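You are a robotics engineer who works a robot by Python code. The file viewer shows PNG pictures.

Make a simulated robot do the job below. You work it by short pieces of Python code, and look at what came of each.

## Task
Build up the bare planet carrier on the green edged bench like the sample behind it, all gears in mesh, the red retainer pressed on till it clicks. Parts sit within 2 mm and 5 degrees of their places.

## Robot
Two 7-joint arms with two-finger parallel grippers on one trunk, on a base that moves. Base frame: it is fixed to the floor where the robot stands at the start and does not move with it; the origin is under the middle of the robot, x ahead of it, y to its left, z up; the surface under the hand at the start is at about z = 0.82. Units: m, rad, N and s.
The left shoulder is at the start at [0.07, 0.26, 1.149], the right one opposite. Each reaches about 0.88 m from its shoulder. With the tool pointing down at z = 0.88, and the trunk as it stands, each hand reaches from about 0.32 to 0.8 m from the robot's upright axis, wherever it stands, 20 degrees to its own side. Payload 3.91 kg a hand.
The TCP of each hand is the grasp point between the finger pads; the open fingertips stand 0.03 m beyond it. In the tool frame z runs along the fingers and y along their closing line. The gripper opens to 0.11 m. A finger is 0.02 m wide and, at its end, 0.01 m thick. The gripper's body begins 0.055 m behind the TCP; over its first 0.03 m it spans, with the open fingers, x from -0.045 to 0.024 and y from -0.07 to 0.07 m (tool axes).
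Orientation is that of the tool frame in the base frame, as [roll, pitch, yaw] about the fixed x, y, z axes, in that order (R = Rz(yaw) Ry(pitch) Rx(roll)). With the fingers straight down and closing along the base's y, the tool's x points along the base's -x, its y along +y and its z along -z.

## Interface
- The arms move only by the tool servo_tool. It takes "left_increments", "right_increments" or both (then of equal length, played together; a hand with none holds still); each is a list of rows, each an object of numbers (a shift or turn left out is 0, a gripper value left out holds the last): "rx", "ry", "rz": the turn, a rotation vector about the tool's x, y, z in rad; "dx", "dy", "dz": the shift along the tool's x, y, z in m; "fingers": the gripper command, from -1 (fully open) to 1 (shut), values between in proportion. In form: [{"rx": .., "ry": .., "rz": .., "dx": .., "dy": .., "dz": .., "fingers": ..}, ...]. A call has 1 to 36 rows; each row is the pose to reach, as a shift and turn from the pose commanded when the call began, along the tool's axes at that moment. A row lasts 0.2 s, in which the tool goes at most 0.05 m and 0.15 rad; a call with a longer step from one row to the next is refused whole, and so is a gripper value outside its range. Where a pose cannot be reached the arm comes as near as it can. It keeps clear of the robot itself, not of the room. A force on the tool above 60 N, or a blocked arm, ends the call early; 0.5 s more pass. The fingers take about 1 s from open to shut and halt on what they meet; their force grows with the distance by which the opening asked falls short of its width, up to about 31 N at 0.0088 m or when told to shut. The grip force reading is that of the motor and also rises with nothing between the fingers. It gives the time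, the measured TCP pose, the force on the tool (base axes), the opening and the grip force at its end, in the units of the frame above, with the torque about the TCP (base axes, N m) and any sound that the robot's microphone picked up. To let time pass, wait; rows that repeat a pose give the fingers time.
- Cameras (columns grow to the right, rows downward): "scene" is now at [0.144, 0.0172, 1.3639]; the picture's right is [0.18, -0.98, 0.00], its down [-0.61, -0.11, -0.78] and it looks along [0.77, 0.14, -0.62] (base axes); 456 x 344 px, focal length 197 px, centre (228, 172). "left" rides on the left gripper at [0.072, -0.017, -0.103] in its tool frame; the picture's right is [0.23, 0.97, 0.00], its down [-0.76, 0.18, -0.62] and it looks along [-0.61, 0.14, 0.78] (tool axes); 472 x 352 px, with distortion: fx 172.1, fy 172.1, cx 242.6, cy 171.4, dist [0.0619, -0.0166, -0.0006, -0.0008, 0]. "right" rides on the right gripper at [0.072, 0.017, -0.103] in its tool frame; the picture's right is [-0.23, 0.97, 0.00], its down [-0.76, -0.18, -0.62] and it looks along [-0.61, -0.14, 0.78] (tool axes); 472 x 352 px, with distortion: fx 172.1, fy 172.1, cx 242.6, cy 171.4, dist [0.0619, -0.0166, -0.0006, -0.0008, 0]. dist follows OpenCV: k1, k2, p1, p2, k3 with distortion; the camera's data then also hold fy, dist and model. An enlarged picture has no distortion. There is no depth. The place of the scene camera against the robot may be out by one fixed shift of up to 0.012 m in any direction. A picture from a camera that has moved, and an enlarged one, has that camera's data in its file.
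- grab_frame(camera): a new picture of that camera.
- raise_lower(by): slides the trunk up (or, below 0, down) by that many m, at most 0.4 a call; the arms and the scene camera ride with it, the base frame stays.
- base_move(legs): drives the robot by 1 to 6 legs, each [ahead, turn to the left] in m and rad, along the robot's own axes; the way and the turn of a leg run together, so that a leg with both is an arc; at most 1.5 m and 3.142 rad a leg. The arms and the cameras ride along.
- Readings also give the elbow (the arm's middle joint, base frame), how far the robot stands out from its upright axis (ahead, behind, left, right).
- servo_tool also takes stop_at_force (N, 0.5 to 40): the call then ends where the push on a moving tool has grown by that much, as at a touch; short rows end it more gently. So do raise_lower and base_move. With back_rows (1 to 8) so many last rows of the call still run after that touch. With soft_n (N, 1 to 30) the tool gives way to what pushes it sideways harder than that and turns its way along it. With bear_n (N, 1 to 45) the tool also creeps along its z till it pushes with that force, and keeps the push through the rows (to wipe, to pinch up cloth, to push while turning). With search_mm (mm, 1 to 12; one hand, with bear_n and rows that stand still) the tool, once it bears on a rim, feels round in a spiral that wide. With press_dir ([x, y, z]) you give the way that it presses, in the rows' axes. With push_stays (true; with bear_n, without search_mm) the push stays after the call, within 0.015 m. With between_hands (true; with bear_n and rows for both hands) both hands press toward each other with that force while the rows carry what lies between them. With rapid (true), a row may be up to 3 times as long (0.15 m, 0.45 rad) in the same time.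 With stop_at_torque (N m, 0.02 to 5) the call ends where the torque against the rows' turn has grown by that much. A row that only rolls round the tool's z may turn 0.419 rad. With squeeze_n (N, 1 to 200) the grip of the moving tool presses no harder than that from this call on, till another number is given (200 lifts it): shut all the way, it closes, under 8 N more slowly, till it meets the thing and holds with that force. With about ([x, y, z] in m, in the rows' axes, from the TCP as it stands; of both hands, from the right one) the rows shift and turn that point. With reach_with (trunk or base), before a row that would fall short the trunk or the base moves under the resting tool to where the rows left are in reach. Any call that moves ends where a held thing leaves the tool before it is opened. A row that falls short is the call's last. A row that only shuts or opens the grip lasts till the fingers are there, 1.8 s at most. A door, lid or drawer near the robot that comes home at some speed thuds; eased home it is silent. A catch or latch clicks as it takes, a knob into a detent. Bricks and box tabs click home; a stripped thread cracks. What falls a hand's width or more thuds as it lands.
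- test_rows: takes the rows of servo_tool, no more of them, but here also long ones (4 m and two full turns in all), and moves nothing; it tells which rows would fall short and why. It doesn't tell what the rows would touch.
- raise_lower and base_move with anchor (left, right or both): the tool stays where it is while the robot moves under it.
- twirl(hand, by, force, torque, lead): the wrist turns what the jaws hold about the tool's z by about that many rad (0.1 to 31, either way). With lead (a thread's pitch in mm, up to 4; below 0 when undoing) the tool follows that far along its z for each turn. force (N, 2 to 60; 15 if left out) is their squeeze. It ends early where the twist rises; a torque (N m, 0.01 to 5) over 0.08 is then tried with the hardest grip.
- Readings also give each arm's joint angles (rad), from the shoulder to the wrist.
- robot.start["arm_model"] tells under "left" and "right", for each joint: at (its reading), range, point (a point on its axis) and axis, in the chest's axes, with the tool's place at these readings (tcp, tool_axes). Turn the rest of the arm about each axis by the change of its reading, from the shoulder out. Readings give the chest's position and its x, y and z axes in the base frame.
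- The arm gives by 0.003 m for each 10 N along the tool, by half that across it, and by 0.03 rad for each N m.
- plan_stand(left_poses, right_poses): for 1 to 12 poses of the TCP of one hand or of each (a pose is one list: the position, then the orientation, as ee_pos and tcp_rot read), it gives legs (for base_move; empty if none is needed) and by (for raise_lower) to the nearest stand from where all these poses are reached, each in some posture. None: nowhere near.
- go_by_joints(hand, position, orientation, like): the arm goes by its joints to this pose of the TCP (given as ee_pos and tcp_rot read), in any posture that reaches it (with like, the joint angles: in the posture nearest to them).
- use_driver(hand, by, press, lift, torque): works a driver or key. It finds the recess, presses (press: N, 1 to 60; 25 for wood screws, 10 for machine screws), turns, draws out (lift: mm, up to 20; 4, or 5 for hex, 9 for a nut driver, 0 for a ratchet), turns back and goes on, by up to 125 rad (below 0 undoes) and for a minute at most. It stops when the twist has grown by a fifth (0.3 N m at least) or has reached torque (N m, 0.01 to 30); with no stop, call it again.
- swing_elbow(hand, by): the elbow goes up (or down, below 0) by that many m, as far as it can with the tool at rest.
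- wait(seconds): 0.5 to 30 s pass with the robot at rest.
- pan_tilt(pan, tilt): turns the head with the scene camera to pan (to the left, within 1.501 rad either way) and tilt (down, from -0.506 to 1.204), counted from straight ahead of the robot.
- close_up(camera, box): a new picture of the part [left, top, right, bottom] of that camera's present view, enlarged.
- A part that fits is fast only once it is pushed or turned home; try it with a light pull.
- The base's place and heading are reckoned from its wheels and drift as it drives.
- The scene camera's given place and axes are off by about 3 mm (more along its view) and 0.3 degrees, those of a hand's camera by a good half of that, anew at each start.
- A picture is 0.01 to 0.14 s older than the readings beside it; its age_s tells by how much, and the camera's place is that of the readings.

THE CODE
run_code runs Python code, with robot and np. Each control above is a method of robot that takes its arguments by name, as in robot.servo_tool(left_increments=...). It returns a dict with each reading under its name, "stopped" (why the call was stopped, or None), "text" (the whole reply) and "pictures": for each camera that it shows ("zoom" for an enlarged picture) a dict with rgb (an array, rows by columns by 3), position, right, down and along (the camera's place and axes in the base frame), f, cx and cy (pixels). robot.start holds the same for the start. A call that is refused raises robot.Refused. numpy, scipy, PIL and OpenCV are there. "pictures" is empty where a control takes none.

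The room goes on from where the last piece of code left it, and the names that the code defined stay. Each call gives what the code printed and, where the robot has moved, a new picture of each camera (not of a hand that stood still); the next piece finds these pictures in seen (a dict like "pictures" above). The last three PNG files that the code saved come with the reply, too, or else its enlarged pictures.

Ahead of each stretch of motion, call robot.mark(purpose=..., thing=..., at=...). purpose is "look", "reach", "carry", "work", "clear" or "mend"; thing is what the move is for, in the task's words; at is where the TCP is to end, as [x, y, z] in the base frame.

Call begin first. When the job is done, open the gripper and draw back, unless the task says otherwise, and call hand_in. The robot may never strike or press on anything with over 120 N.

Request:
begin()

```text
The code runs in /workdir/runs/start0.
time_s: 0.0
left_ee_pos: [0.572, 0.2663, 1.2064]
left_tcp_rot: [3.141, 0.0, 3.141]
left_contact_force: [-0.2, -0.2, 0.3]
left_moment: [-0.02, 0.0, 0.0]
left_grip_width: 0.1099
left_grasp_force: 0.1
left_joint angles: [2.459, 0.199, -2.452, 1.166, -1.459, 1.021, 2.185]
left_elbow: [0.3231, 0.3125, 1.4221]
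right_ee_pos: [0.3798, -0.0754, 1.1689]
right_tcp_rot: [3.141, 0.0, 3.141]
right_contact_force: [-0.5, 0.4, 0.0]
right_moment: [0.03, 0.02, 0.03]
right_grip_width: 0.1098
right_grasp_force: 0.0
right_joint angles: [2.34, 0.244, -1.522, 1.974, -1.459, 0.777, -2.918]
right_elbow: [0.3373, -0.32, 1.4094]
trunk travel left (down, up): [-0.659, 0.281]
robot x, y, heading: [-0.0012, 0.0018, -0.002]
stands out: [0.627, 0.284, 0.396, 0.38]
chest position: [0.0007, 0.0001, 1.1484]
chest axes: [[1.0, 0.0, -0.0002], [0.0, 1.0, 0.0], [0.0002, 0.0, 1.0]]
head pan, tilt: [0.18, 0.672]
at 0 s; pictures: scene, right, left
```

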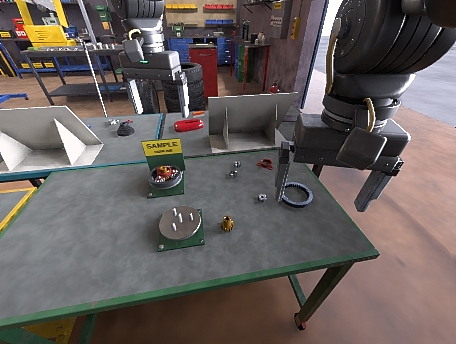

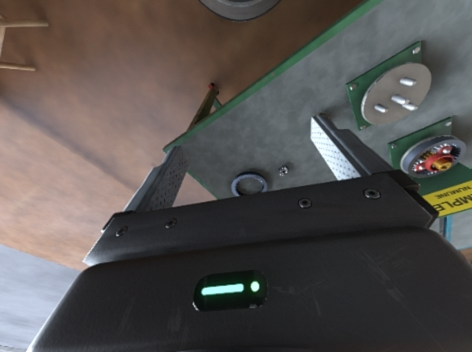

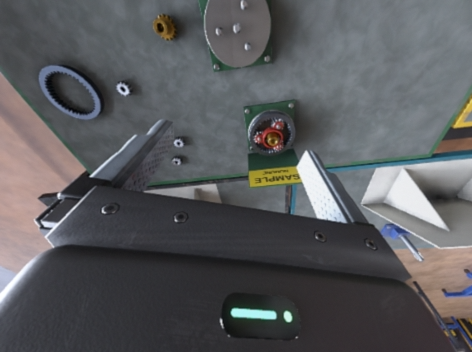

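```python
from PIL import Image
import cv2, json
print(robot.start.keys())
print(robot.start['arm_model'])
for k,v in robot.start['pictures'].items():
    print(k,{a:b for a,b in v.items() if a!='rgb'})
def cu(cam,box,name=None):
    r=robot.close_up(camera=cam,box=box)
    p=r['pictures']['zoom']
    if name: Image.fromarray(p['rgb']).save(name)
    return p
p1=cu('scene',[130,130,210,200],'a.png')
p2=cu('scene',[145,190,245,260],'b.png')
p3=cu('scene',[220,145,320,215],'c.png')
print({a:b for a,b in p1.items() if a!='rgb'},p1['rgb'].shape)
```

```text
dict_keys(['stopped', 'text', 'time_s', 'left_ee_pos', 'left_tcp_rot', 'left_contact_force', 'left_moment', 'left_grip_width', 'left_grasp_force', 'left_joint angles', 'left_elbow', 'right_ee_pos', 'right_tcp_rot', 'right_contact_force', 'right_moment', 'right_grip_width', 'right_grasp_force', 'right_joint angles', 'right_elbow', 'trunk travel left (down, up)', 'robot x, y, heading', 'stands out', 'chest position', 'chest axes', 'head pan, tilt', 'pictures', 'arm_model'])
{'left': {'at': [2.45899, 0.19809, -2.45149, 1.16536, -1.45997, 1.02102, 2.18515], 'range': [[-1.15192, 2.96706], [-0.40143, 2.56563], [-2.56563, 2.56563], [0.03491, 2.51327], [-1.46608, 1.46608], [-2.00713, 2.00713], [-3.00197, 3.00197]], 'point': [[0.0698, 0.1877, 0.0001], [0.0698, 0.2601, 0.0001], [0.14, 0.2824, 0.0865], [0.3248, 0.3152, 0.2759], [0.5352, 0.2134, 0.289], [0.5733, 0.2674, 0.2485], [0.5733, 0.2674, 0.1935]], 'axis': [[0.0, -1.0, 0.0], [-0.776, 0.0, 0.6307], [-0.6183, -0.1968, -0.7609], [0.3983, 0.7561, -0.5193], [-0.301, -0.427, -0.8527], [-0.8171, 0.5765, -0.0003], [-0.0003, 0.0001, 1.0]], 'slides': [False, False, False, False, False, False, False], 'tcp': [0.5734, 0.2674, 0.0585], 'tool_axes': [[-1.0, 0.0001, -0.0003], [0.0001, 1.0,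 -0.0001], [0.0003, -0.0001, -1.0]]}, 'right': {'at': [2.34031, 0.24365, -1.52228, 1.97344, -1.45997, 0.77632, -2.91819], 'range': [[-1.15192, 2.96706], [-0.40143, 2.56563], [-2.56563, 2.56563], [0.03491, 2.51327], [-1.46608, 1.46608], [-2.00713, 2.00713], [-3.00197, 3.00197]], 'point': [[0.0698, -0.1878, 0.0001], [0.0698, -0.2602, 0.0001], [0.1489, -0.2876, 0.0767], [0.3378, -0.3214, 0.2619], [0.3257, -0.0876, 0.2655], [0.3787, -0.0756, 0.2102], [0.3787, -0.0755, 0.1552]], 'axis': [[0.0, -1.0, 0.0], [0.6959, 0.0, -0.7181], [0.6969, -0.2413, 0.6754], [-0.7035, -0.0472, 0.7091], [0.6957, 0.1579, 0.7008], [-0.2219, 0.9751, 0.0007], [0.0, 0.0007, -1.0]], 'slides': [False, False, False, False, False, False, False], 'tcp': [0.3787, -0.0754, 0.0202], 'tool_axes': [[-1.0, -0.0003, 0.0], [-0.0003, 1.0, 0.0007], [0.0, 0.0007, -1.0]]}}
scene {'position': array([0.144 , 0.0172, 1.3639]), 'right': array([ 0.1793, -0.9838,  0.    ]), 'down': array([-0.613 , -0.1117, -0.7822]), 'along': array([ 0.7695,  0.1403, -0.6231]), 'f': 196.8, 'cx': 228.0, 'cy': 172.0, 'age_s': 0.043}
right {'position': array([ 0.3058, -0.0591,  1.2726]), 'right': array([2.273e-01, 9.738e-01, 3.000e-04]), 'down': array([ 0.762 , -0.1781,  0.6226]), 'along': array([ 0.6064, -0.1413, -0.7825]), 'f': 172.1, 'cx': 242.6, 'cy': 171.4, 'fy': 172.1, 'dist': array([ 0.0619, -0.0166, -0.0006, -0.0008,  0.    ]), 'model': 'radial', 'age_s': 0.045}
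left {'position': array([0.501 , 0.251 , 1.3109]), 'right': array([-0.2267,  0.974 ,  0.    ]), 'down': array([0.7624, 0.1774, 0.6223]), 'along': array([ 0.6062,  0.1411, -0.7827]), 'f': 172.1, 'cx': 242.6, 'cy': 171.4, 'fy': 172.1, 'dist': array([ 0.0619, -0.0166, -0.0006, -0.0008,  0.    ]), 'model': 'radial', 'age_s': 0.021}
{'position': array([0.144 , 0.0172, 1.3639]), 'right': array([ 0.1793, -0.9838,  0.    ]), 'down': array([-0.613 , -0.1117, -0.7822]), 'along': array([ 0.7695,  0.1403, -0.6231]), 'f': 967.0, 'cx': 513.0, 'cy': 206.4, 'age_s': 0.043} (344, 456, 3)
at 0 s; pictures: a.png, b.png, c.png
```

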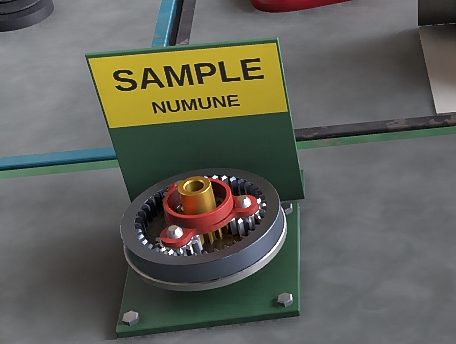

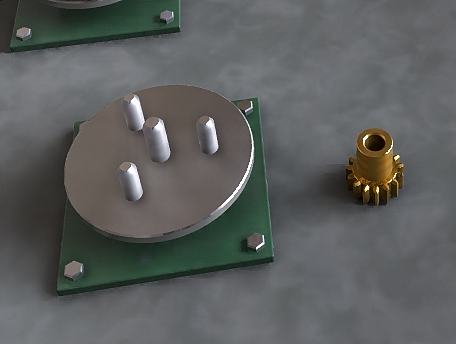

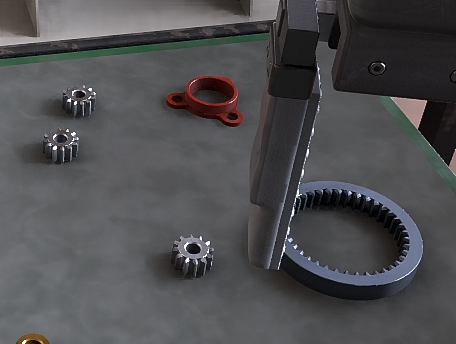

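```python
def up(p,s=2): return Image.fromarray(p['rgb']).resize((p['rgb'].shape[1]*s,p['rgb'].shape[0]*s),Image.LANCZOS)
def cuu(cam,box,name,s=2):
    p=cu(cam,box); up(p,s).save(name); return p
S_samp=cuu('scene',[143,160,191,196],'a.png')
L_samp=cuu('left',[236,106,306,158],'b.png')
R_samp=cuu('right',[395,128,471,185],'c.png')
print(S_samp['f'],L_samp['f'],R_samp['f'],L_samp['rgb'].shape)
```

```text
1869.3 1168.0 1099.0 (351, 472, 3)
at 0 s; pictures: a.png, b.png, c.png
```

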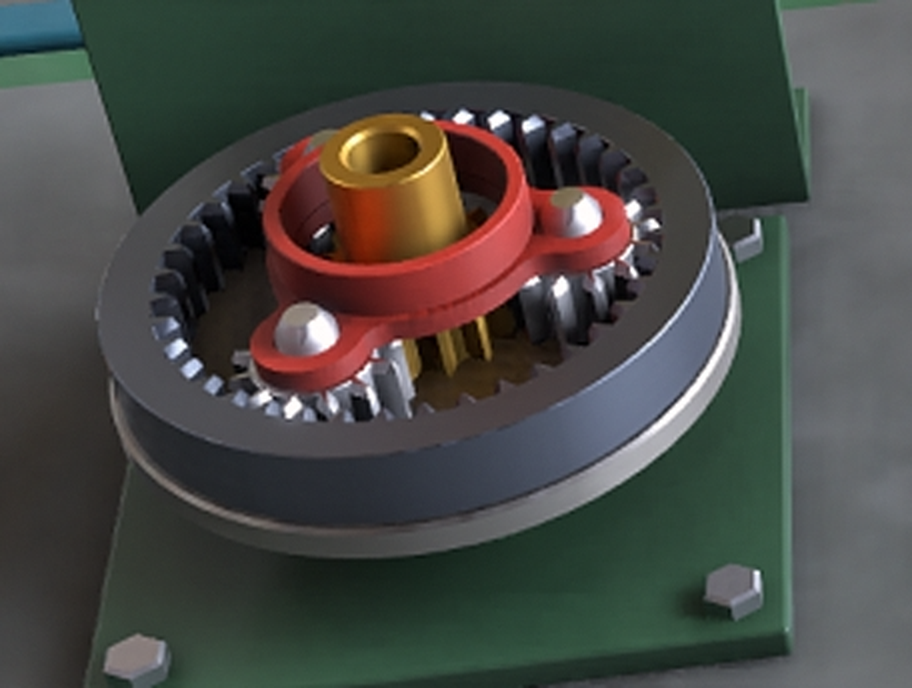

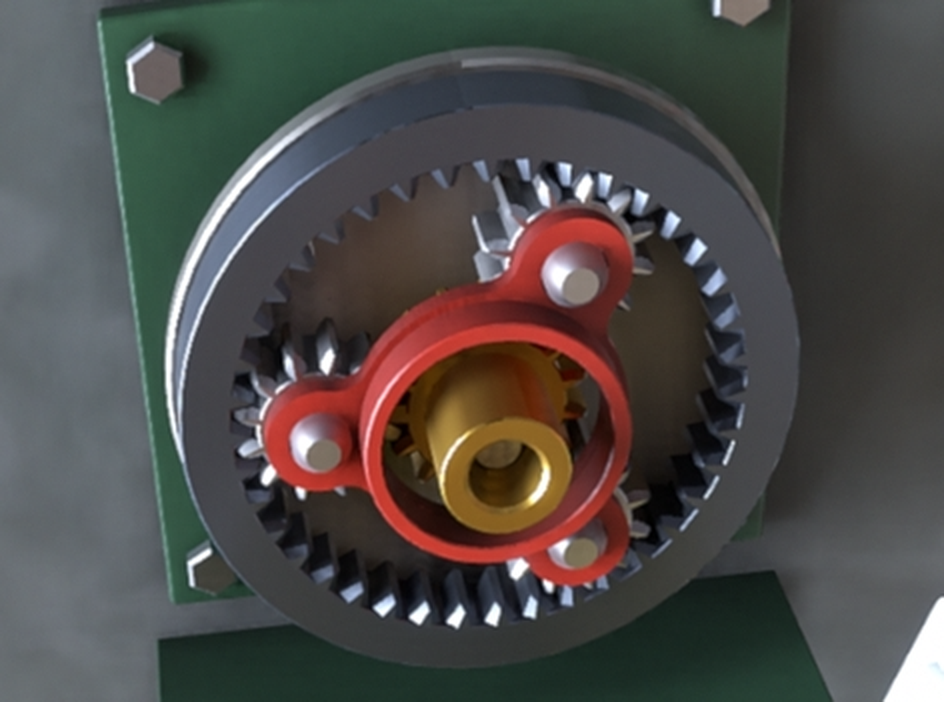

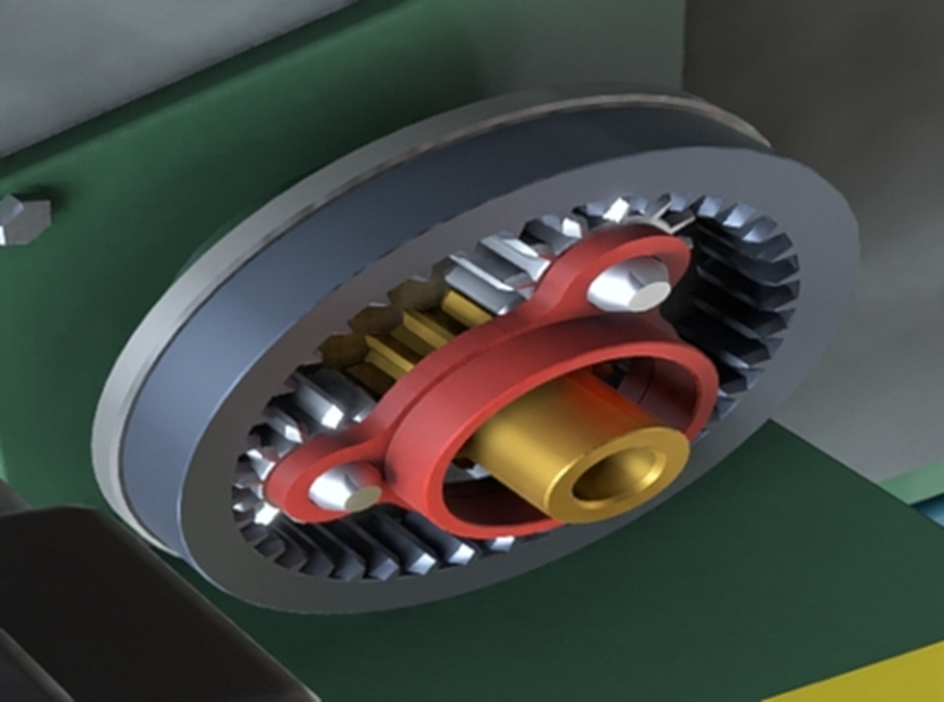

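```python
S_car=cuu('scene',[150,203,214,252],'a.png')
L_car=cuu('left',[190,0,290,75],'b.png')
R_car=cuu('right',[340,50,450,132],'c.png')
for p in (S_car,L_car,R_car): print({a:b for a,b in p.items() if a!='rgb'},p['rgb'].shape)
```

```text
{'position': array([0.144 , 0.0172, 1.3639]), 'right': array([ 0.1793, -0.9838,  0.    ]), 'down': array([-0.613 , -0.1117, -0.7822]), 'along': array([ 0.7695,  0.1403, -0.6231]), 'f': 1381.4, 'cx': 550.9, 'cy': -217.6, 'age_s': 0.043} (344, 456, 3)
{'position': array([0.501 , 0.251 , 1.3109]), 'right': array([-0.2267,  0.974 ,  0.    ]), 'down': array([0.7624, 0.1774, 0.6223]), 'along': array([ 0.6062,  0.1411, -0.7827]), 'f': 830.5, 'cx': 247.6, 'cy': 798.6, 'age_s': 0.021} (351, 472, 3)
{'position': array([ 0.3058, -0.0591,  1.2726]), 'right': array([2.273e-01, 9.738e-01, 3.000e-04]), 'down': array([ 0.762 , -0.1781,  0.6226]), 'along': array([ 0.6064, -0.1413, -0.7825]), 'f': 758.4, 'cx': -405.9, 'cy': 515.0, 'age_s': 0.045} (351, 472, 3)
at 0 s; pictures: a.png, b.png, c.png
```

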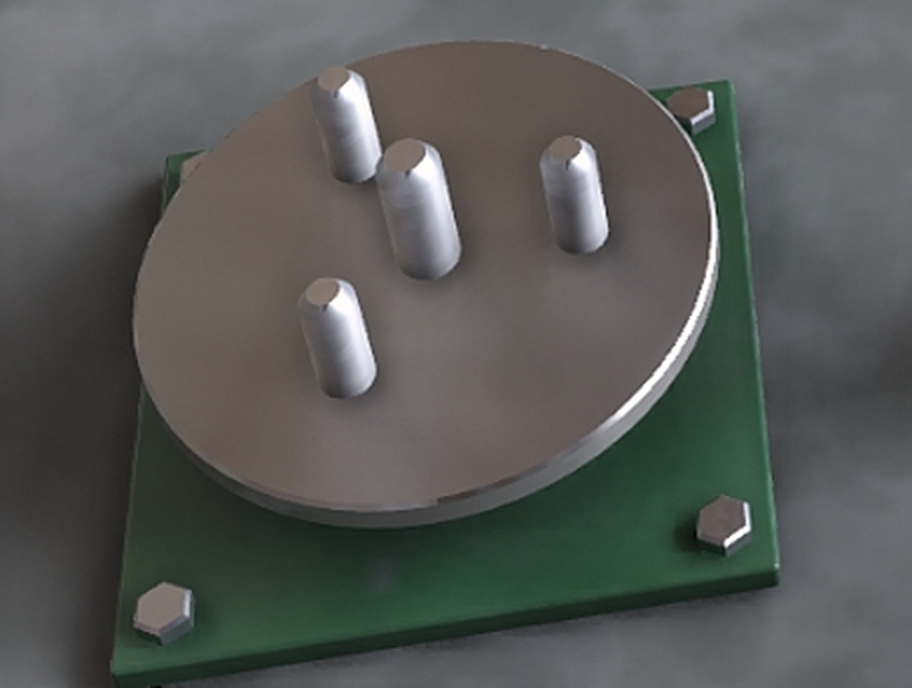

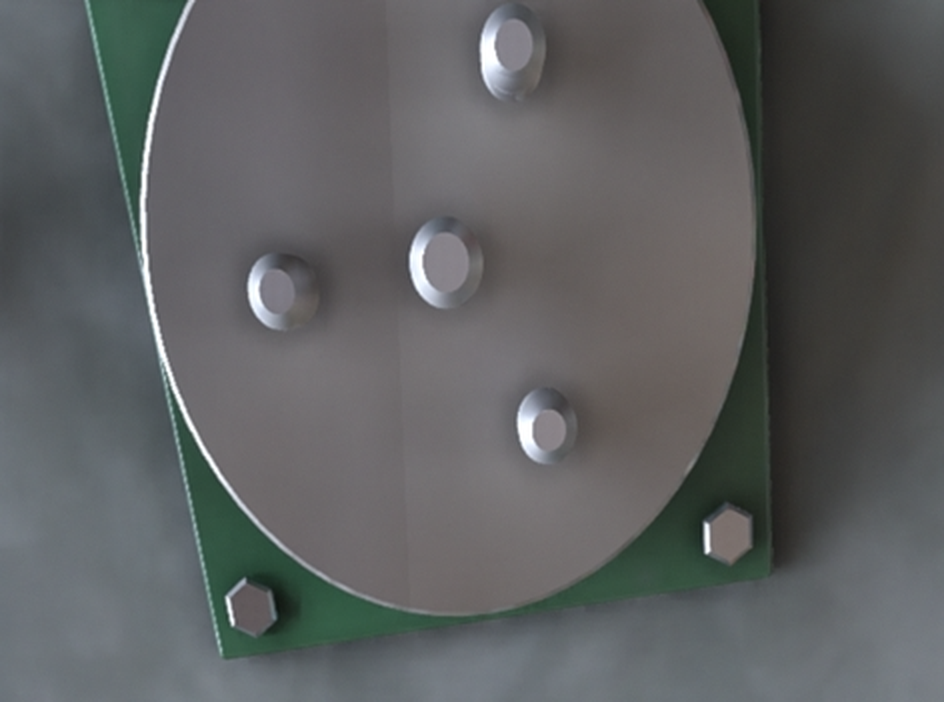

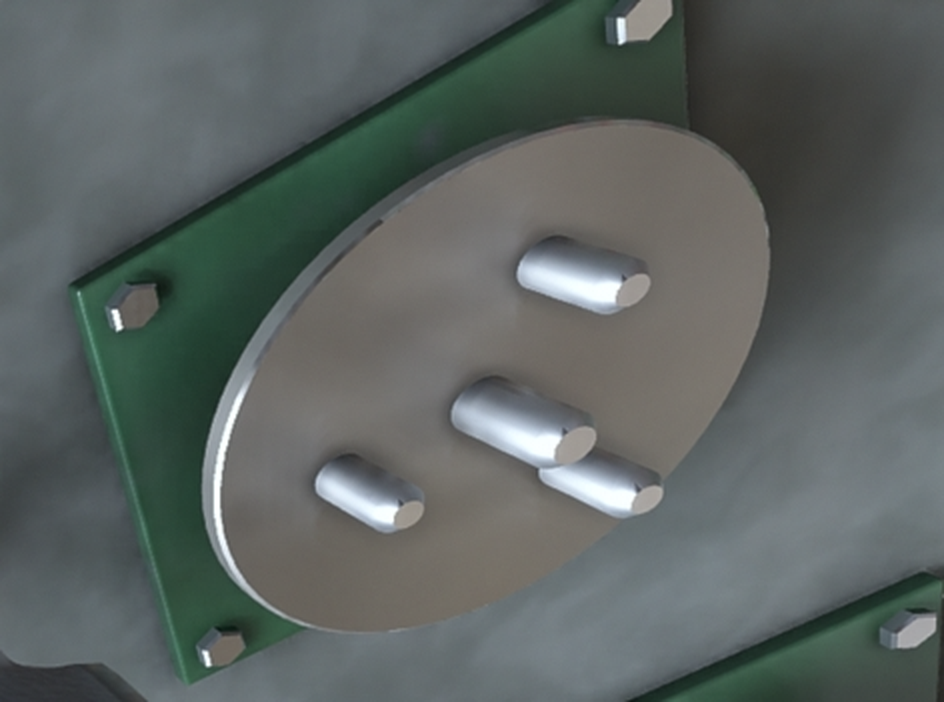

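```python
from scipy.spatial.transform import Rotation as Rot
from scipy.optimize import least_squares
np.set_printoptions(precision=4,suppress=True,linewidth=150)
def ray(p,u,v,s=2):
    u=u/s; v=v/s
    if 'dist' in p:
        K=np.array([[p['f'],0,p['cx']],[0,p['fy'],p['cy']],[0,0,1]])
        x,y=cv2.undistortPoints(np.array([[[u,v]]],float),K,np.array(p['dist']))[0,0]
    else:
        x=(u-p['cx'])/p['f']; y=(v-p['cy'])/p['f']
    d=x*np.array(p['right'])+y*np.array(p['down'])+np.array(p['along'])
    return np.array(p['position']),d/np.linalg.norm(d)
def proj(p,X,s=2):
    X=np.atleast_2d(X)-p['position']
    x=X@p['right']/(X@p['along']); y=X@p['down']/(X@p['along'])
    if 'dist' in p:
        k1,k2,p1,p2,k3=p['dist']; r2=x*x+y*y; q=1+k1*r2+k2*r2*r2
        x,y=x*q+2*p1*x*y+p2*(r2+2*x*x), y*q+p1*(r2+2*y*y)+2*p2*x*y
    return np.stack([x*p['f']+p['cx'],y*p['f']+p['cy']],1)*s
def tri(rays):
    A=np.zeros((3,3)); b=np.zeros(3)
    for o,d in rays:
        M=np.eye(3)-np.outer(d,d); A+=M; b+=M@o
    X=np.linalg.solve(A,b)
    return X,np.array([np.linalg.norm(np.cross(X-o,d)) for o,d in rays])
def onz(p,u,v,z,s=2):
    o,d=ray(p,u,v,s); return o+d*(z-o[2])/d[2]
obs={'c':[(404,155),(445,262),(575,444)],
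'near':[(322,292),(514,44),(632,289)],
'right':[(565,149),(277,293),(408,514)],
'far':[(334,79),(549,430),(648,499)],
'bFR':[(691,103),(252,607),(223,648)],
'bNR':[(724,518),None,(135,306)],
'bNL':[(164,605),None,(649,17)]}
P={}
for k,o in obs.items():
    rs=[ray(p,*uv) for p,uv in zip((S_car,L_car,R_car),o) if uv]
    X,e=tri(rs); P[k]=X; print(k,X,e*1000, tri(rs[1:]) if len(rs)==3 else '')
n=np.cross(P['right']-P['near'],P['far']-P['near']); n/=np.linalg.norm(n); print(n,np.degrees(np.arccos(n[2])))
o,d=ray(L_car,445,262); print(-d)
for k in ('near','right','far'): print(np.linalg.norm(P[k]-P['c']),(P['c']-P[k])@n)
```

```text
c [0.4996 0.2401 0.8922] [4.6162 1.6804 4.1769] (array([0.4994, 0.242 , 0.8949]), array([0.0019, 0.0019]))
near [0.4659 0.2457 0.8872] [4.58   1.5287 3.9114] (array([0.4659, 0.2476, 0.8897]), array([0.0016, 0.0016]))
right [0.5118 0.2084 0.8869] [4.6499 1.7519 4.3809] (array([0.5116, 0.2103, 0.8899]), array([0.002, 0.002]))
far [0.5215 0.2666 0.8869] [4.9946 1.7702 4.3133] (array([0.5212, 0.2685, 0.8897]), array([0.0019, 0.0019]))
bFR [0.5767 0.2055 0.8273] [4.7529 1.832  4.4634] (array([0.5762, 0.2075, 0.8302]), array([0.0022, 0.0022]))
bNR [0.4552 0.1559 0.8472] [2.7103 2.7103] 
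bNL [0.4158 0.263  0.8472] [3.0235 3.0235] 
[ 0.006  -0.0006  1.    ] 0.3479102301050745
[-0.0002  0.0241  0.9997]
0.03450292439128711 0.005256067428515079
0.03438593318938667 0.005256067428515079
0.03483475413021687 0.005256067428515079
at 0 s; pictures: none, as the robot has not moved
```

```python
L_ring=cuu('left',[25,58,115,126],'a.png')
L_sun=cuu('left',[135,5,195,50],'b.png')
L_p23=cuu('left',[150,128,210,173],'c.png')
L_p1=cuu('left',[95,66,155,111],'d.png')
S0=robot.start['pictures']['scene']
for n,uv in dict(sun=(228,226),p1=(262,198),p2=(233,175),p3=(237,165),ret=(266,165),ring=(296,195),cornerR=(379,254),frontL=(0,322),farR=(277,148)).items():
    print(n,onz(S0,*uv,0.825,s=1))
Image.open('a.png').save('a.png');Image.open('b.png').save('b.png');Image.open('c.png').save('c.png')
```

```text
sun [0.5308 0.0877 0.825 ]
p1 [ 0.6777 -0.0158  0.825 ]
p2 [0.793  0.1136 0.825 ]
p3 [0.8678 0.1071 0.825 ]
ret [ 0.8917 -0.0242  0.825 ]
ring [ 0.7171 -0.1432  0.825 ]
cornerR [ 0.514  -0.3582  0.825 ]
frontL [0.1858 0.5453 0.825 ]
farR [ 1.0517 -0.0758  0.825 ]
at 0 s; pictures: a.png, b.png, c.png
```

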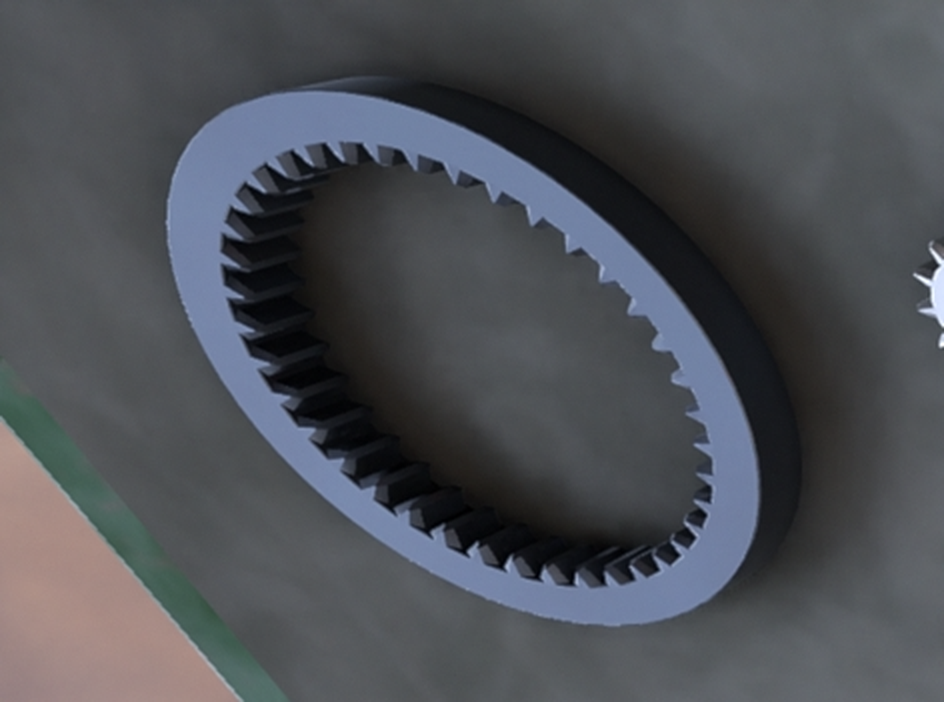

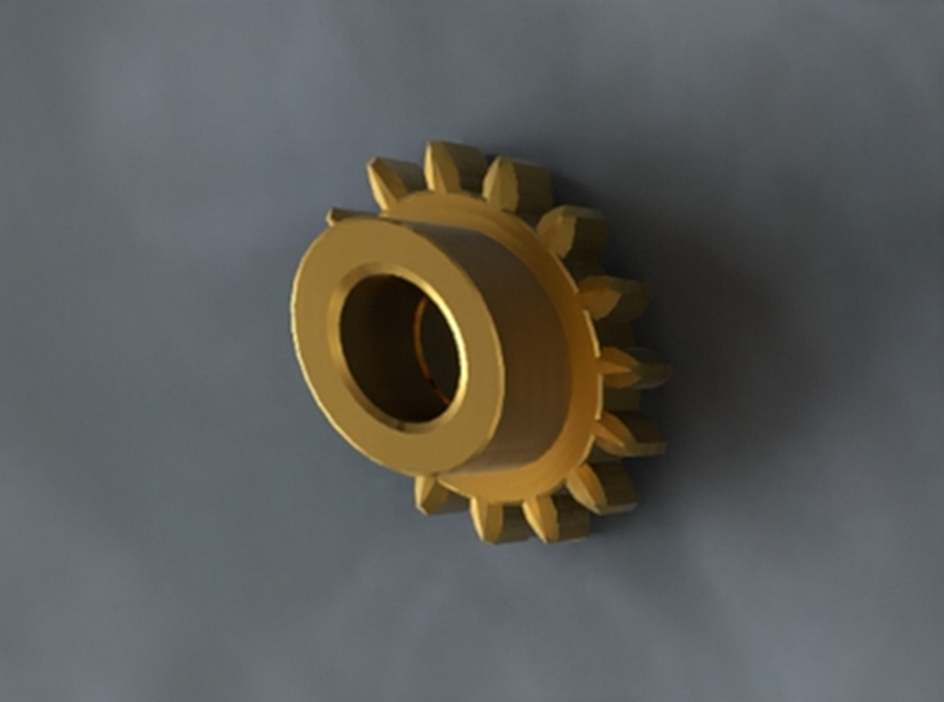

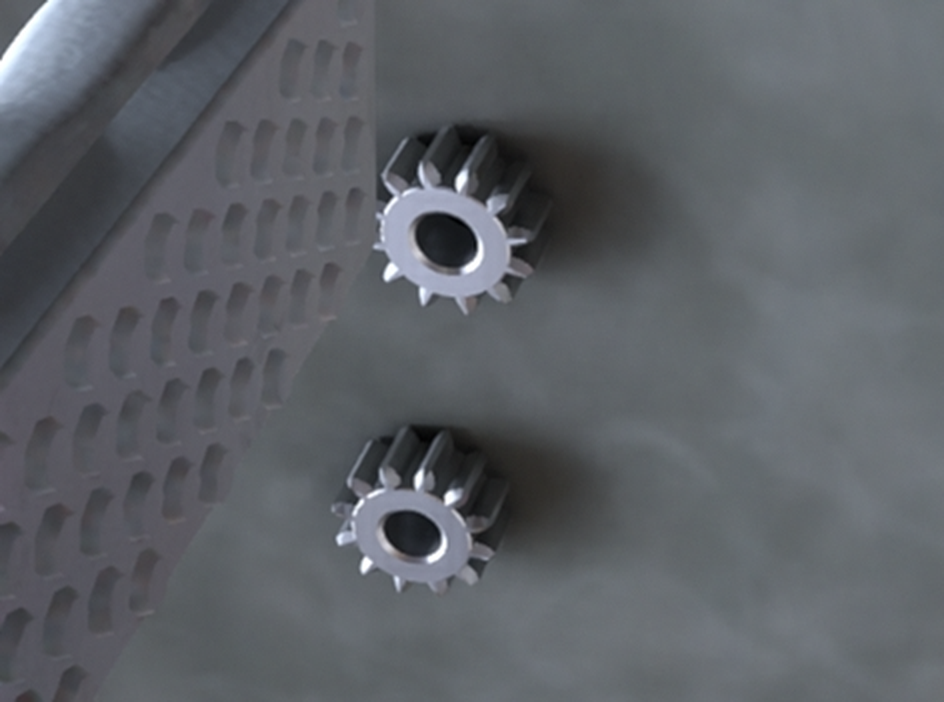

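```python
S_ret=cuu('scene',[245,150,289,183],'a.png')
S_p23=cuu('scene',[213,154,257,187],'b.png')
S_sun=cuu('scene',[206,207,250,240],'c.png')
```

```text
at 0 s; pictures: a.png, b.png, c.png
```

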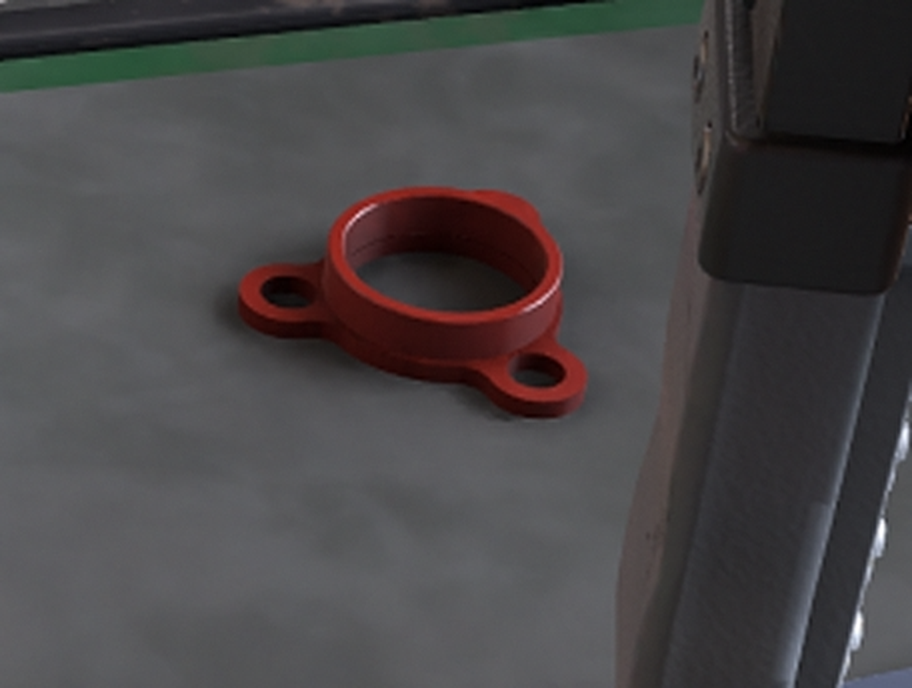

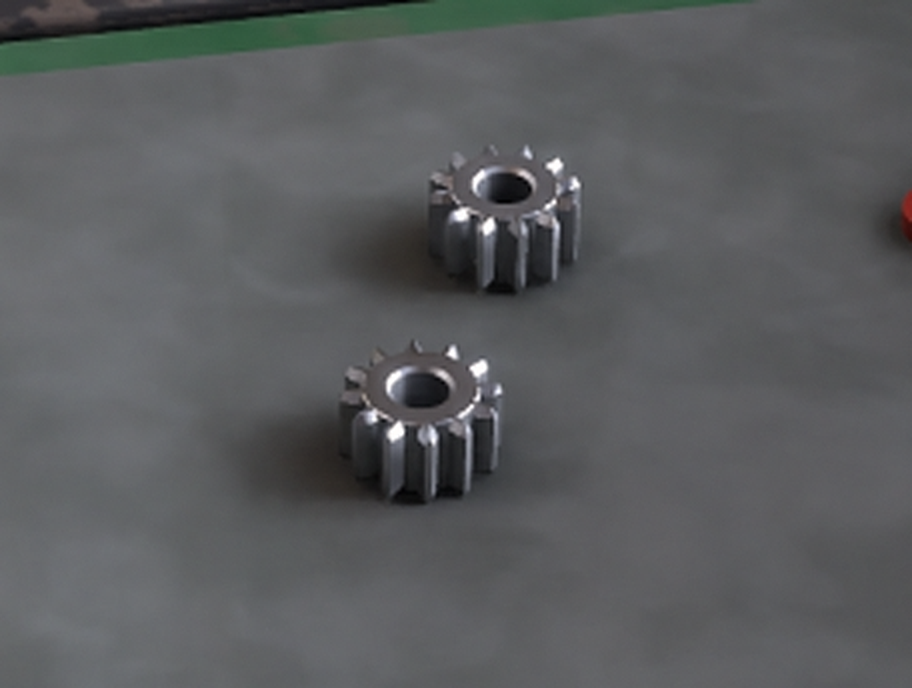

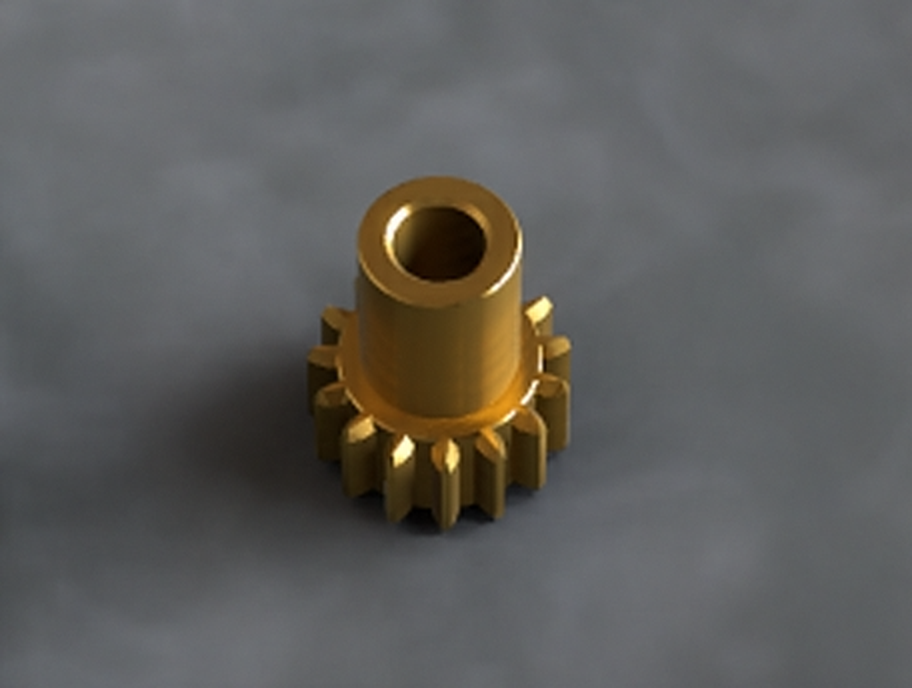

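```python
S_ring=cuu('scene',[252,172,320,223],'a.png')
R_ring=cuu('right',[225,155,295,207],'b.png')
up(L_p1).save('c.png')
```

```text
at 0 s; pictures: a.png, b.png, c.png
```

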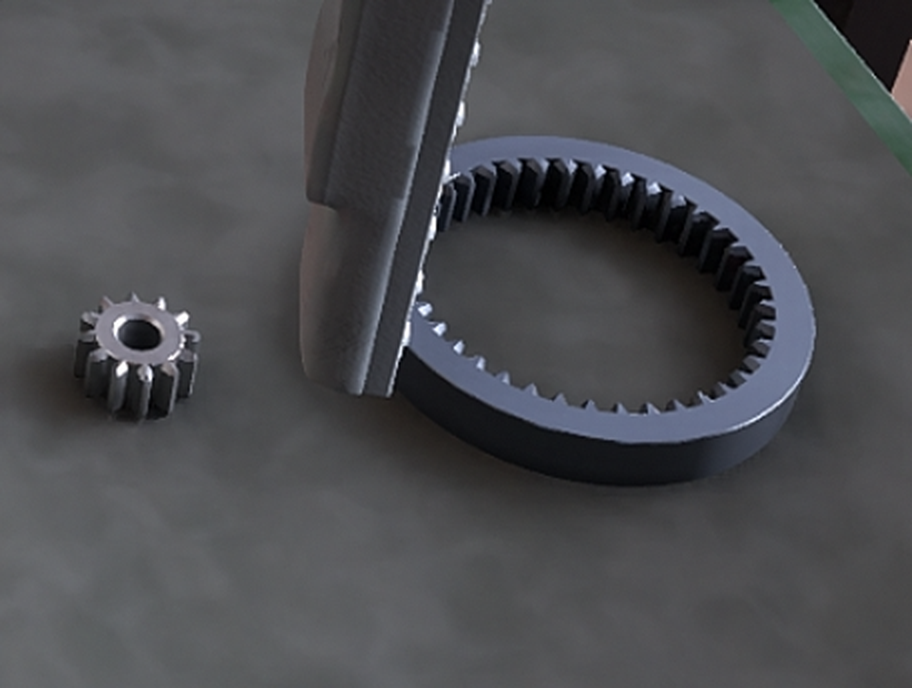

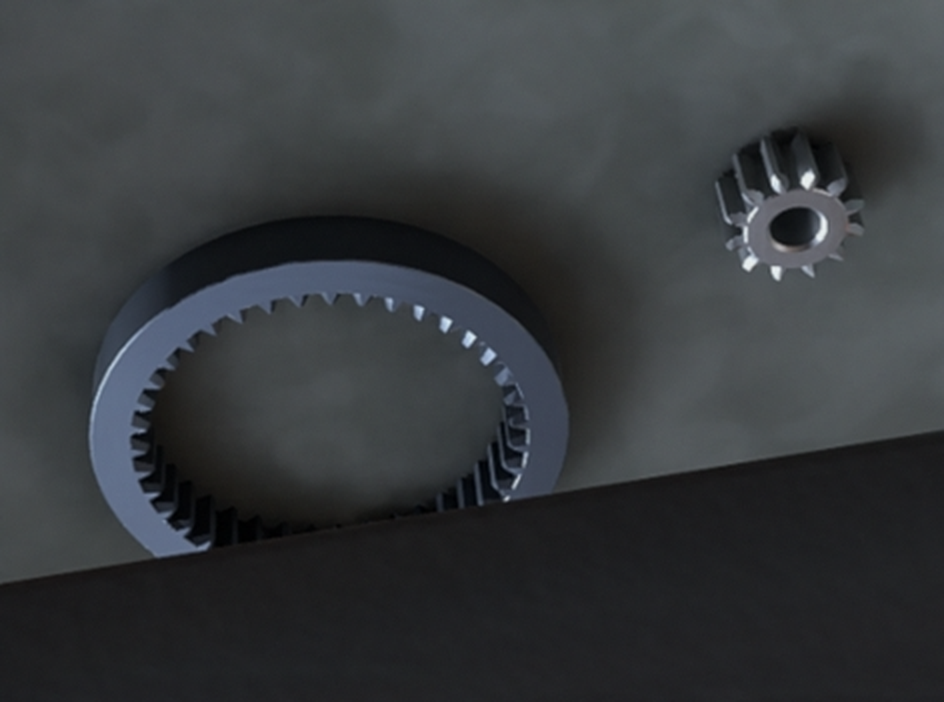

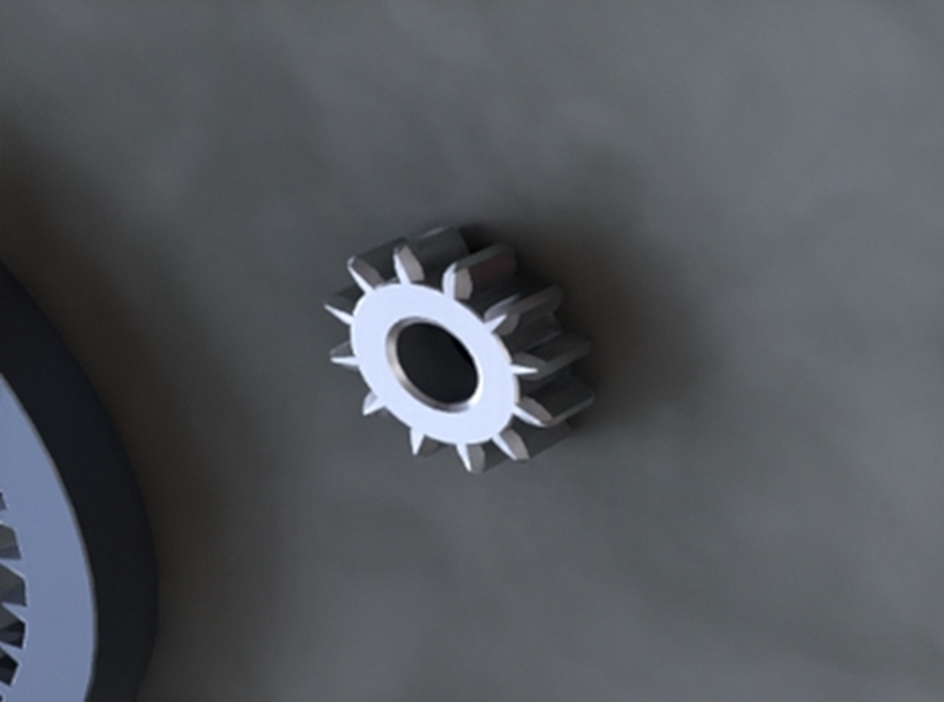

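```python
CAL={'scene':np.zeros(6),'left':np.zeros(6),'right':np.zeros(6)}
def corr(p,cam,c=None):
    c=CAL[cam] if c is None else c
    M=np.stack([p['right'],p['down'],p['along']],1)
    U,_,Vt=np.linalg.svd(M); M=U@Vt
    q=dict(p); q['position']=np.array(p['position'])+M@c[:3]
    M2=M@Rot.from_rotvec(c[3:]).as_matrix()
    q['right'],q['down'],q['along']=M2.T
    return q
OB=[]
for k,o in obs.items():
    for p,cam,uv in zip((S_car,L_car,R_car),('scene','left','right'),o):
        if uv and not (k=='bNL'): OB.append((p,cam,k,uv))
OB+=[(S_sun,'scene','sun',(439,239)),(L_sun,'left','sun',(398,348)),
(S_p23,'scene','p2',(420,385)),(L_p23,'left','p2',(447,241)),
(S_p23,'scene','p3',(504,184)),(L_p23,'left','p3',(412,535)),
(S_ring,'scene','p1',(138,331)),(L_p1,'left','p1',(435,363)),(R_ring,'right','p1',(797,228)),
(S_samp,'scene','ssun',(384,149)),(L_samp,'left','ssun',(506,476)),(R_samp,'right','ssun',(619,475)),
(S_samp,'scene','sa',(305,319)),(L_samp,'left','sa',(579,285)),(R_samp,'right','sa',(650,296)),
(S_samp,'scene','sb',(567,199)),(L_samp,'left','sb',(321,455)),(R_samp,'right','sb',(363,497))]
def ba(OB,sig=1.2):
    names=sorted({o[2] for o in OB})
    X0=[tri([ray(corr(p,c),*uv) for p,c,k,uv in OB if k==n])[0] for n in names]
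    pri=np.array([.007]*3+[.004]*3+([.0012,.0012,.002]+[.002]*3)*2)
    cams=['scene','left','right']
    def f(x):
        r=[x[:18]/pri]
        for p,c,k,uv in OB:
            i=cams.index(c); j=names.index(k)
            r.append((proj(corr(p,c,x[6*i:6*i+6]),x[18+3*j:21+3*j])[0]-uv)/sig)
        return np.concatenate(r)
    s=least_squares(f,np.concatenate([np.zeros(18)]+X0),x_scale=1e-3)
    sd=np.sqrt(np.diag(np.linalg.inv(s.jac.T@s.jac)))
    for i,c in enumerate(cams): CAL[c]=s.x[6*i:6*i+6]; print(c,CAL[c]*1000,sd[6*i:6*i+6]*1000)
    out={n:s.x[18+3*j:21+3*j] for j,n in enumerate(names)}
    for j,n in enumerate(names): print(n,out[n],sd[18+3*j:21+3*j]*1000)
    print('res',np.round(s.fun[18:]*sig,1))
    return out
P=ba(OB)
```

```text
scene [-3.2265 -6.2399 -1.9459 -0.6535 -4.6056  1.2496] [1.2758 1.5744 1.8317 1.9824 1.6776 1.7579]
left [ 0.7872 -1.3849  1.8529  1.6232  0.9551  0.3767] [1.1041 1.0862 1.5073 1.7461 1.7448 1.3989]
right [-0.5246  1.4718 -1.0249 -2.8838 -0.9265  1.8146] [1.162  1.0247 1.4108 1.6488 1.6762 1.4133]
bFR [0.5765 0.2076 0.8323] [1.6954 1.2606 3.1326]
bNR [0.4654 0.1657 0.833 ] [1.448  1.2435 3.1899]
c [0.5001 0.2422 0.8967] [1.3882 1.3003 2.707 ]
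far [0.5217 0.2684 0.8917] [1.4574 1.4012 2.7683]
near [0.4667 0.2478 0.8913] [1.3161 1.3201 2.721 ]
p1 [ 0.6791 -0.009   0.8382] [2.1594 1.2494 3.1276]
p2 [0.8017 0.1214 0.8381] [2.8449 1.1923 3.2585]
p3 [0.8763 0.1145 0.8377] [3.3337 1.2397 3.3553]
right [0.5123 0.2107 0.8912] [1.4228 1.2098 2.7297]
sa [0.6616 0.3848 0.8913] [2.1313 2.0442 3.0619]
sb [0.707  0.3478 0.8914] [2.3619 1.8702 3.0549]
ssun [0.6949 0.3794 0.9087] [2.3129 2.035  2.9945]
sun [0.5343 0.0975 0.8657] [1.5149 1.0607 2.8784]
res [ 0.4 -0.   0.5 -0.2 -0.   0.3  0.9 -0.1  0.2  0.3  0.4 -0.7 -0.2 -0.7  0.4 -0.4 -0.7 -0.  -0.2 -0.5 -0.1  0.  -0.3 -0.5 -0.2  0.9 -1.   0.7  0.9
 -0.   0.3  0.5  0.5  0.5 -0.5  0.3 -0.4  0.2 -0.5  0.4 -0.5  0.4  0.3 -0.3  0.3 -0.3  0.4 -0.6  0.4 -0.4 -0.2  0.3 -0.5  1.9 -0.6  0.3  0.6  1.5
 -1.3 -2.1 -0.5 -0.2 -1.1 -1.5  1.5  0.   1.4 -0.5  0.1  0.5]
at 0 s; pictures: none, as the robot has not moved
```

```python
def circfit(pts):
    pts=np.array(pts)[:,:2]; A=np.c_[2*pts,np.ones(len(pts))]; s=np.linalg.lstsq(A,(pts**2).sum(1),rcond=None)[0]
    r=np.sqrt(s[2]+s[0]**2+s[1]**2); return s[:2],r,np.linalg.norm(pts-s[:2],axis=1)-r
def cf(p,cam,uvs,z):
    q=corr(p,cam); c,r,e=circfit([onz(q,*uv,z) for uv in uvs]); print(c,round(r*1000,2),np.round(e*1000,1)); return c,r
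print('ring');cf(L_ring,'left',[(167,228),(310,91),(759,480),(615,625),(600,224),(330,492)],0.838)
cf(R_ring,'right',[(89,432),(330,261),(569,420),(150,551)],0.838)
cf(S_ring,'scene',[(535,136),(815,328),(645,442),(410,348)],0.838)
print('disc');cf(L_car,'left',[(141,215),(756,215),(455,616),(188,0),(705,0)],0.865)
cf(S_car,'scene',[(133,320),(480,40),(716,230),(370,508)],0.865)
print('ret');cf(S_ret,'scene',[(327,245),(430,186),(562,265),(460,322),(360,203),(530,309)],0.836)
q=corr(S_ret,'scene')
for z in (0.826,0.827,0.828):
    a,b=onz(q,287,291,z),onz(q,537,370,z); print(a,b,np.linalg.norm(a-b)/3**.5)
print('sun hub');cf(S_sun,'scene',[(357,240),(522,243),(438,176),(441,307)],0.8657)
print('sun bore');cf(S_sun,'scene',[(392,242),(487,243),(439,207),(440,281)],0.8647)
print('planet tips');cf(L_p1,'left',[(325,305),(350,262),(398,250),(536,370),(549,421),(522,458),(473,470),(414,452),(363,411),(331,357)],0.836)
print('planet root');cf(L_p1,'left',[(350,335),(405,283),(519,395),(468,444)],0.8382)
print('sun tips');cf(L_sun,'left',[(328,215),(369,163),(429,145),(421,510),(486,540),(550,540),(603,508)],0.836)
print('pins');cf(L_car,'left',[(409,262),(484,262),(445,216),(446,308)],0.890);cf(L_car,'left',[(517,426),(577,426),(546,387),(548,464)],0.886)
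print('sample ret');cf(L_samp,'left',[(363,440),(632,440),(497,324),(497,562)],0.896)
q=corr(S0,'scene')
for uv in [(379,254),(0,322),(200,286)]: print(onz(q,*uv,0.822,s=1))
```

```text
ring
[ 0.724  -0.1334] 61.3 [ 1.   0.5  0.5  0.8 -1.3 -1.6]
[ 0.7241 -0.1335] 62.22 [ 0.2 -0.1  0.1 -0.2]
[ 0.7224 -0.1335] 61.74 [-0.1  0.2 -0.2  0.2]
disc
[0.5001 0.2423] 63.74 [-0.1 -0.2  0.1  0.   0.2]
[0.498  0.2409] 63.62 [ 0.2 -0.2  0.2 -0.2]
ret
[ 0.9076 -0.0175] 25.95 [ 0.2  0.3 -0.2 -0.1 -0.4  0.2]
[0.9008 0.0163 0.826 ] [ 0.881  -0.0395  0.826 ] 0.03416018625150874
[0.8994 0.0163 0.827 ] [ 0.8797 -0.0394  0.827 ] 0.03409739099913006
[0.898  0.0163 0.828 ] [ 0.8783 -0.0392  0.828 ] 0.034034595746751405
sun hub
[0.5341 0.0973] 12.51 [ 0.1  0.1 -0.1 -0.1]
sun bore
[0.5343 0.0973] 7.14 [ 0.1  0.1 -0.1 -0.1]
planet tips
[ 0.68   -0.0102] 16.55 [-0.   0.1  0.2 -0.8  0.6  0.1 -0.1 -0.1  0.  -0. ]
planet root
[ 0.6795 -0.0092] 12.3 [ 0.2 -0.2  0.2 -0.2]
sun tips
[0.5344 0.0973] 20.56 [ 0.1  0.1 -0.2  0.1 -0.1 -0.1  0.2]
pins
[0.5002 0.2422] 7.21 [ 0.2  0.2 -0.2 -0.2]
[0.5214 0.2681] 6.41 [-0.2 -0.2  0.2  0.2]
sample ret
[0.6954 0.3796] 26.29 [ 0.1  0.1 -0.2 -0.1]
[ 0.5211 -0.3566  0.822 ]
[0.1861 0.5619 0.822 ]
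[0.3428 0.1331 0.822 ]
at 0 s; pictures: none, as the robot has not moved
```

```python
AM=robot.start['arm_model']
def fk(side,q):
    m=AM[side]; R=np.eye(3); t=np.zeros(3); pts=[]; axs=[]
    for i in range(7):
        a=np.array(m['axis'][i]); a=a/np.linalg.norm(a); p=np.array(m['point'][i])
        pts.append(R@p+t); axs.append(R@a)
        Ri=Rot.from_rotvec(a*(q[i]-m['at'][i])).as_matrix()
        t=t+R@(p-Ri@p); R=R@Ri
    return R@np.array(m['tcp'])+t, R@np.array(m['tool_axes']).T, np.array(pts), np.array(axs)
def Rdown(yaw): return Rot.from_euler('xyz',[np.pi,0,np.pi+yaw]).as_matrix()
def pose(x,y,z,yaw): return [x,y,z,np.pi,0,(np.pi+np.radians(yaw)+np.pi)%(2*np.pi)-np.pi]
poses=[pose(.534,.0975,.88,0),pose(.679,-.009,.855,0),pose(.8017,.1214,.855,0),pose(.876,.1145,.855,0),pose(.908,-.017,.855,0),pose(.908,-.017,.95,0),pose(.724,-.188,.855,0),
 pose(.467,.248,.9,-9.5),pose(.512,.21,.9,-69),pose(.522,.268,.9,50),pose(.5,.242,.99,0)]
for side in ('left','right'):
    r=robot.plan_stand(**{side+'_poses':poses}); print(side,r['text'] if r else r)
for side in ('left','right'):
    p,R,pts,axs=fk(side,AM[side]['at']); print(np.linalg.norm(np.diff(pts,axis=0),axis=1))
```

```text
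left legs: [[0.0, -0.785], [0.2121, 0.0], [0.0, -0.262]]
by: 0.1
right legs: [[0.225, 0.0], [0.0, 0.524]]
by: -0.1
[0.0724 0.1135 0.2666 0.2341 0.0775 0.055 ]
[0.0724 0.1135 0.2667 0.2341 0.0775 0.055 ]
at 0 s; pictures: scene
```

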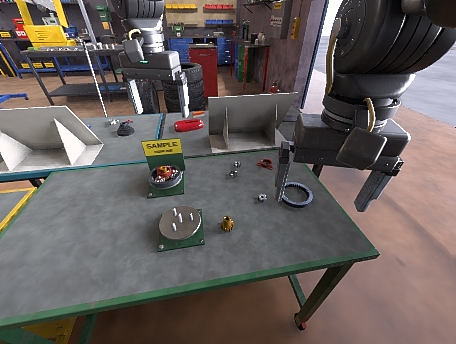

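```python
import time
def rv(a,t):
    K=np.array([[0,-a[2],a[1]],[a[2],0,-a[0]],[-a[1],a[0],0]]); return np.eye(3)+np.sin(t)*K+(1-np.cos(t))*K@K
_M={s:(np.array(AM[s]['axis'])/np.linalg.norm(AM[s]['axis'],axis=1)[:,None],np.array(AM[s]['point']),np.array(AM[s]['at']),np.array(AM[s]['tcp']),np.array(AM[s]['tool_axes']).T,np.array(AM[s]['range'])) for s in ('left','right')}
def fk(side,q):
    A,Pp,at,tcp,TA,_=_M[side]; R=np.eye(3); t=np.zeros(3); pts=[]; axs=[]
    for i in range(7):
        pts.append(R@Pp[i]+t); axs.append(R@A[i]); Ri=rv(A[i],q[i]-at[i]); t=t+R@(Pp[i]-Ri@Pp[i]); R=R@Ri
    return R@tcp+t,R@TA,np.array(pts),np.array(axs)
def ik(side,pos,Rt,q,marg=0.03,it=60,freeyaw=False):
    rg=_M[side][5]; lo,hi=rg[:,0]+marg,rg[:,1]-marg; q=np.clip(q,lo,hi)
    for _ in range(it):
        p,R,pts,axs=fk(side,q)
        er=np.cross(R[:,2],Rt[:,2]) if freeyaw else Rot.from_matrix(Rt@R.T).as_rotvec()
        e=np.r_[pos-p,0.3*er]
        if np.linalg.norm(e)<3e-4: break
        J=np.r_[np.cross(axs,p-pts).T,0.3*axs.T]
        if freeyaw: J[5]=0
        w=np.ones(7)
        for k in range(3):
            Jw=J*w; dq=Jw.T@np.linalg.solve(Jw@Jw.T+1e-4*np.eye(6),e)
            bad=((q<=lo)&(dq<0))|((q>=hi)&(dq>0))
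            if not bad.any(): break
            w[bad]=0
        q=np.clip(q+dq*min(1,0.25/(abs(dq).max()+1e-9)),lo,hi)
    return q,np.linalg.norm(e)
t0=time.time()
for dz in (-0.30,-0.20):
    print('dz',dz,' cols y=0.8..-0.3')
    for x in np.arange(0.8,0.05,-0.05):
        s=''
        for y in np.arange(0.8,-0.31,-0.05):
            q,e=ik('left',np.array([x,y,dz]),Rdown(0),_M['left'][2],freeyaw=True,it=40)
            s+=' #' if e<1e-3 else ' .'
        print('%.2f'%x,s)
print(time.time()-t0)
```

```text
dz -0.3  cols y=0.8..-0.3
0.80  . . . . . . . . . . . . . . . . . . . . . . .
0.75  . . . . . . . . . . . . . . . . . . . . . . .
0.70  . . . . . . . . . # # # # # . . . . . . . . .
0.65  . . . . . . # # # # # # # # # # # . . . . . .
0.60  . . . . # # # # # # # # # # # # # # . . . . .
0.55  . . . # # # # # # # # # # # # # # # . . . . .
0.50  . . # # # # # # # # # # # # # # # # # . . . .
0.45  . # # # # # # # # # # # # # # # # # # . . . .
0.40  # # # # # # # # # # # # # # # # # # # . . . .
0.35  # # # # # # # # # # # # # # # # # # # . . . .
0.30  # # # # # # # # . . . . . . # # # # # . . . .
0.25  # # # # # # # . . . . . . . . # # # . . . . .
0.20  # # # # # # . . . . . . . . . . # . . . . . .
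0.15  # . # # . # . . . . . . . . . . . . . . . . .
0.10  . . # . . # . . . . . . . . . . . . . . . . .
dz -0.2  cols y=0.8..-0.3
0.80  . . . . . . . . . . . . . . . . . . . . . . .
0.75  . . . . . . . . . . . . . . . . . . . . . . .
0.70  . . . . . . . . . . # # # # . . . . . . . . .
0.65  . . . . . . # # # # # # # # # # # . . . . . .
0.60  . . . . # # # # # # # # # # # # # # . . . . .
0.55  . . . # # # # # # # # # # # # # # # . . . . .
0.50  . . # # # # # # # # # # # # # # # # # . . . .
0.45  . # # # # # # # # # # # # # # # # # # . . . .
0.40  . . . . . # # # # # # # # # # # # # # . . . .
0.35  . . . . . . . # # # . . . # # # # # # . . . .
0.30  . . . . . . . . . . . . . . . # # # # . . . .
0.25  . . . . . . . . . . . . . . . . # # . . . . .
0.20  . . . . . . . . . . . . . . . . # . . . . . .
0.15  . # . . . . . . . . . . . . . . . . . . . . .
0.10  . . . . . . . . . . . . . . . . . . . . . . .
3.407453775405884
at 0 s; pictures: none, as the robot has not moved
```

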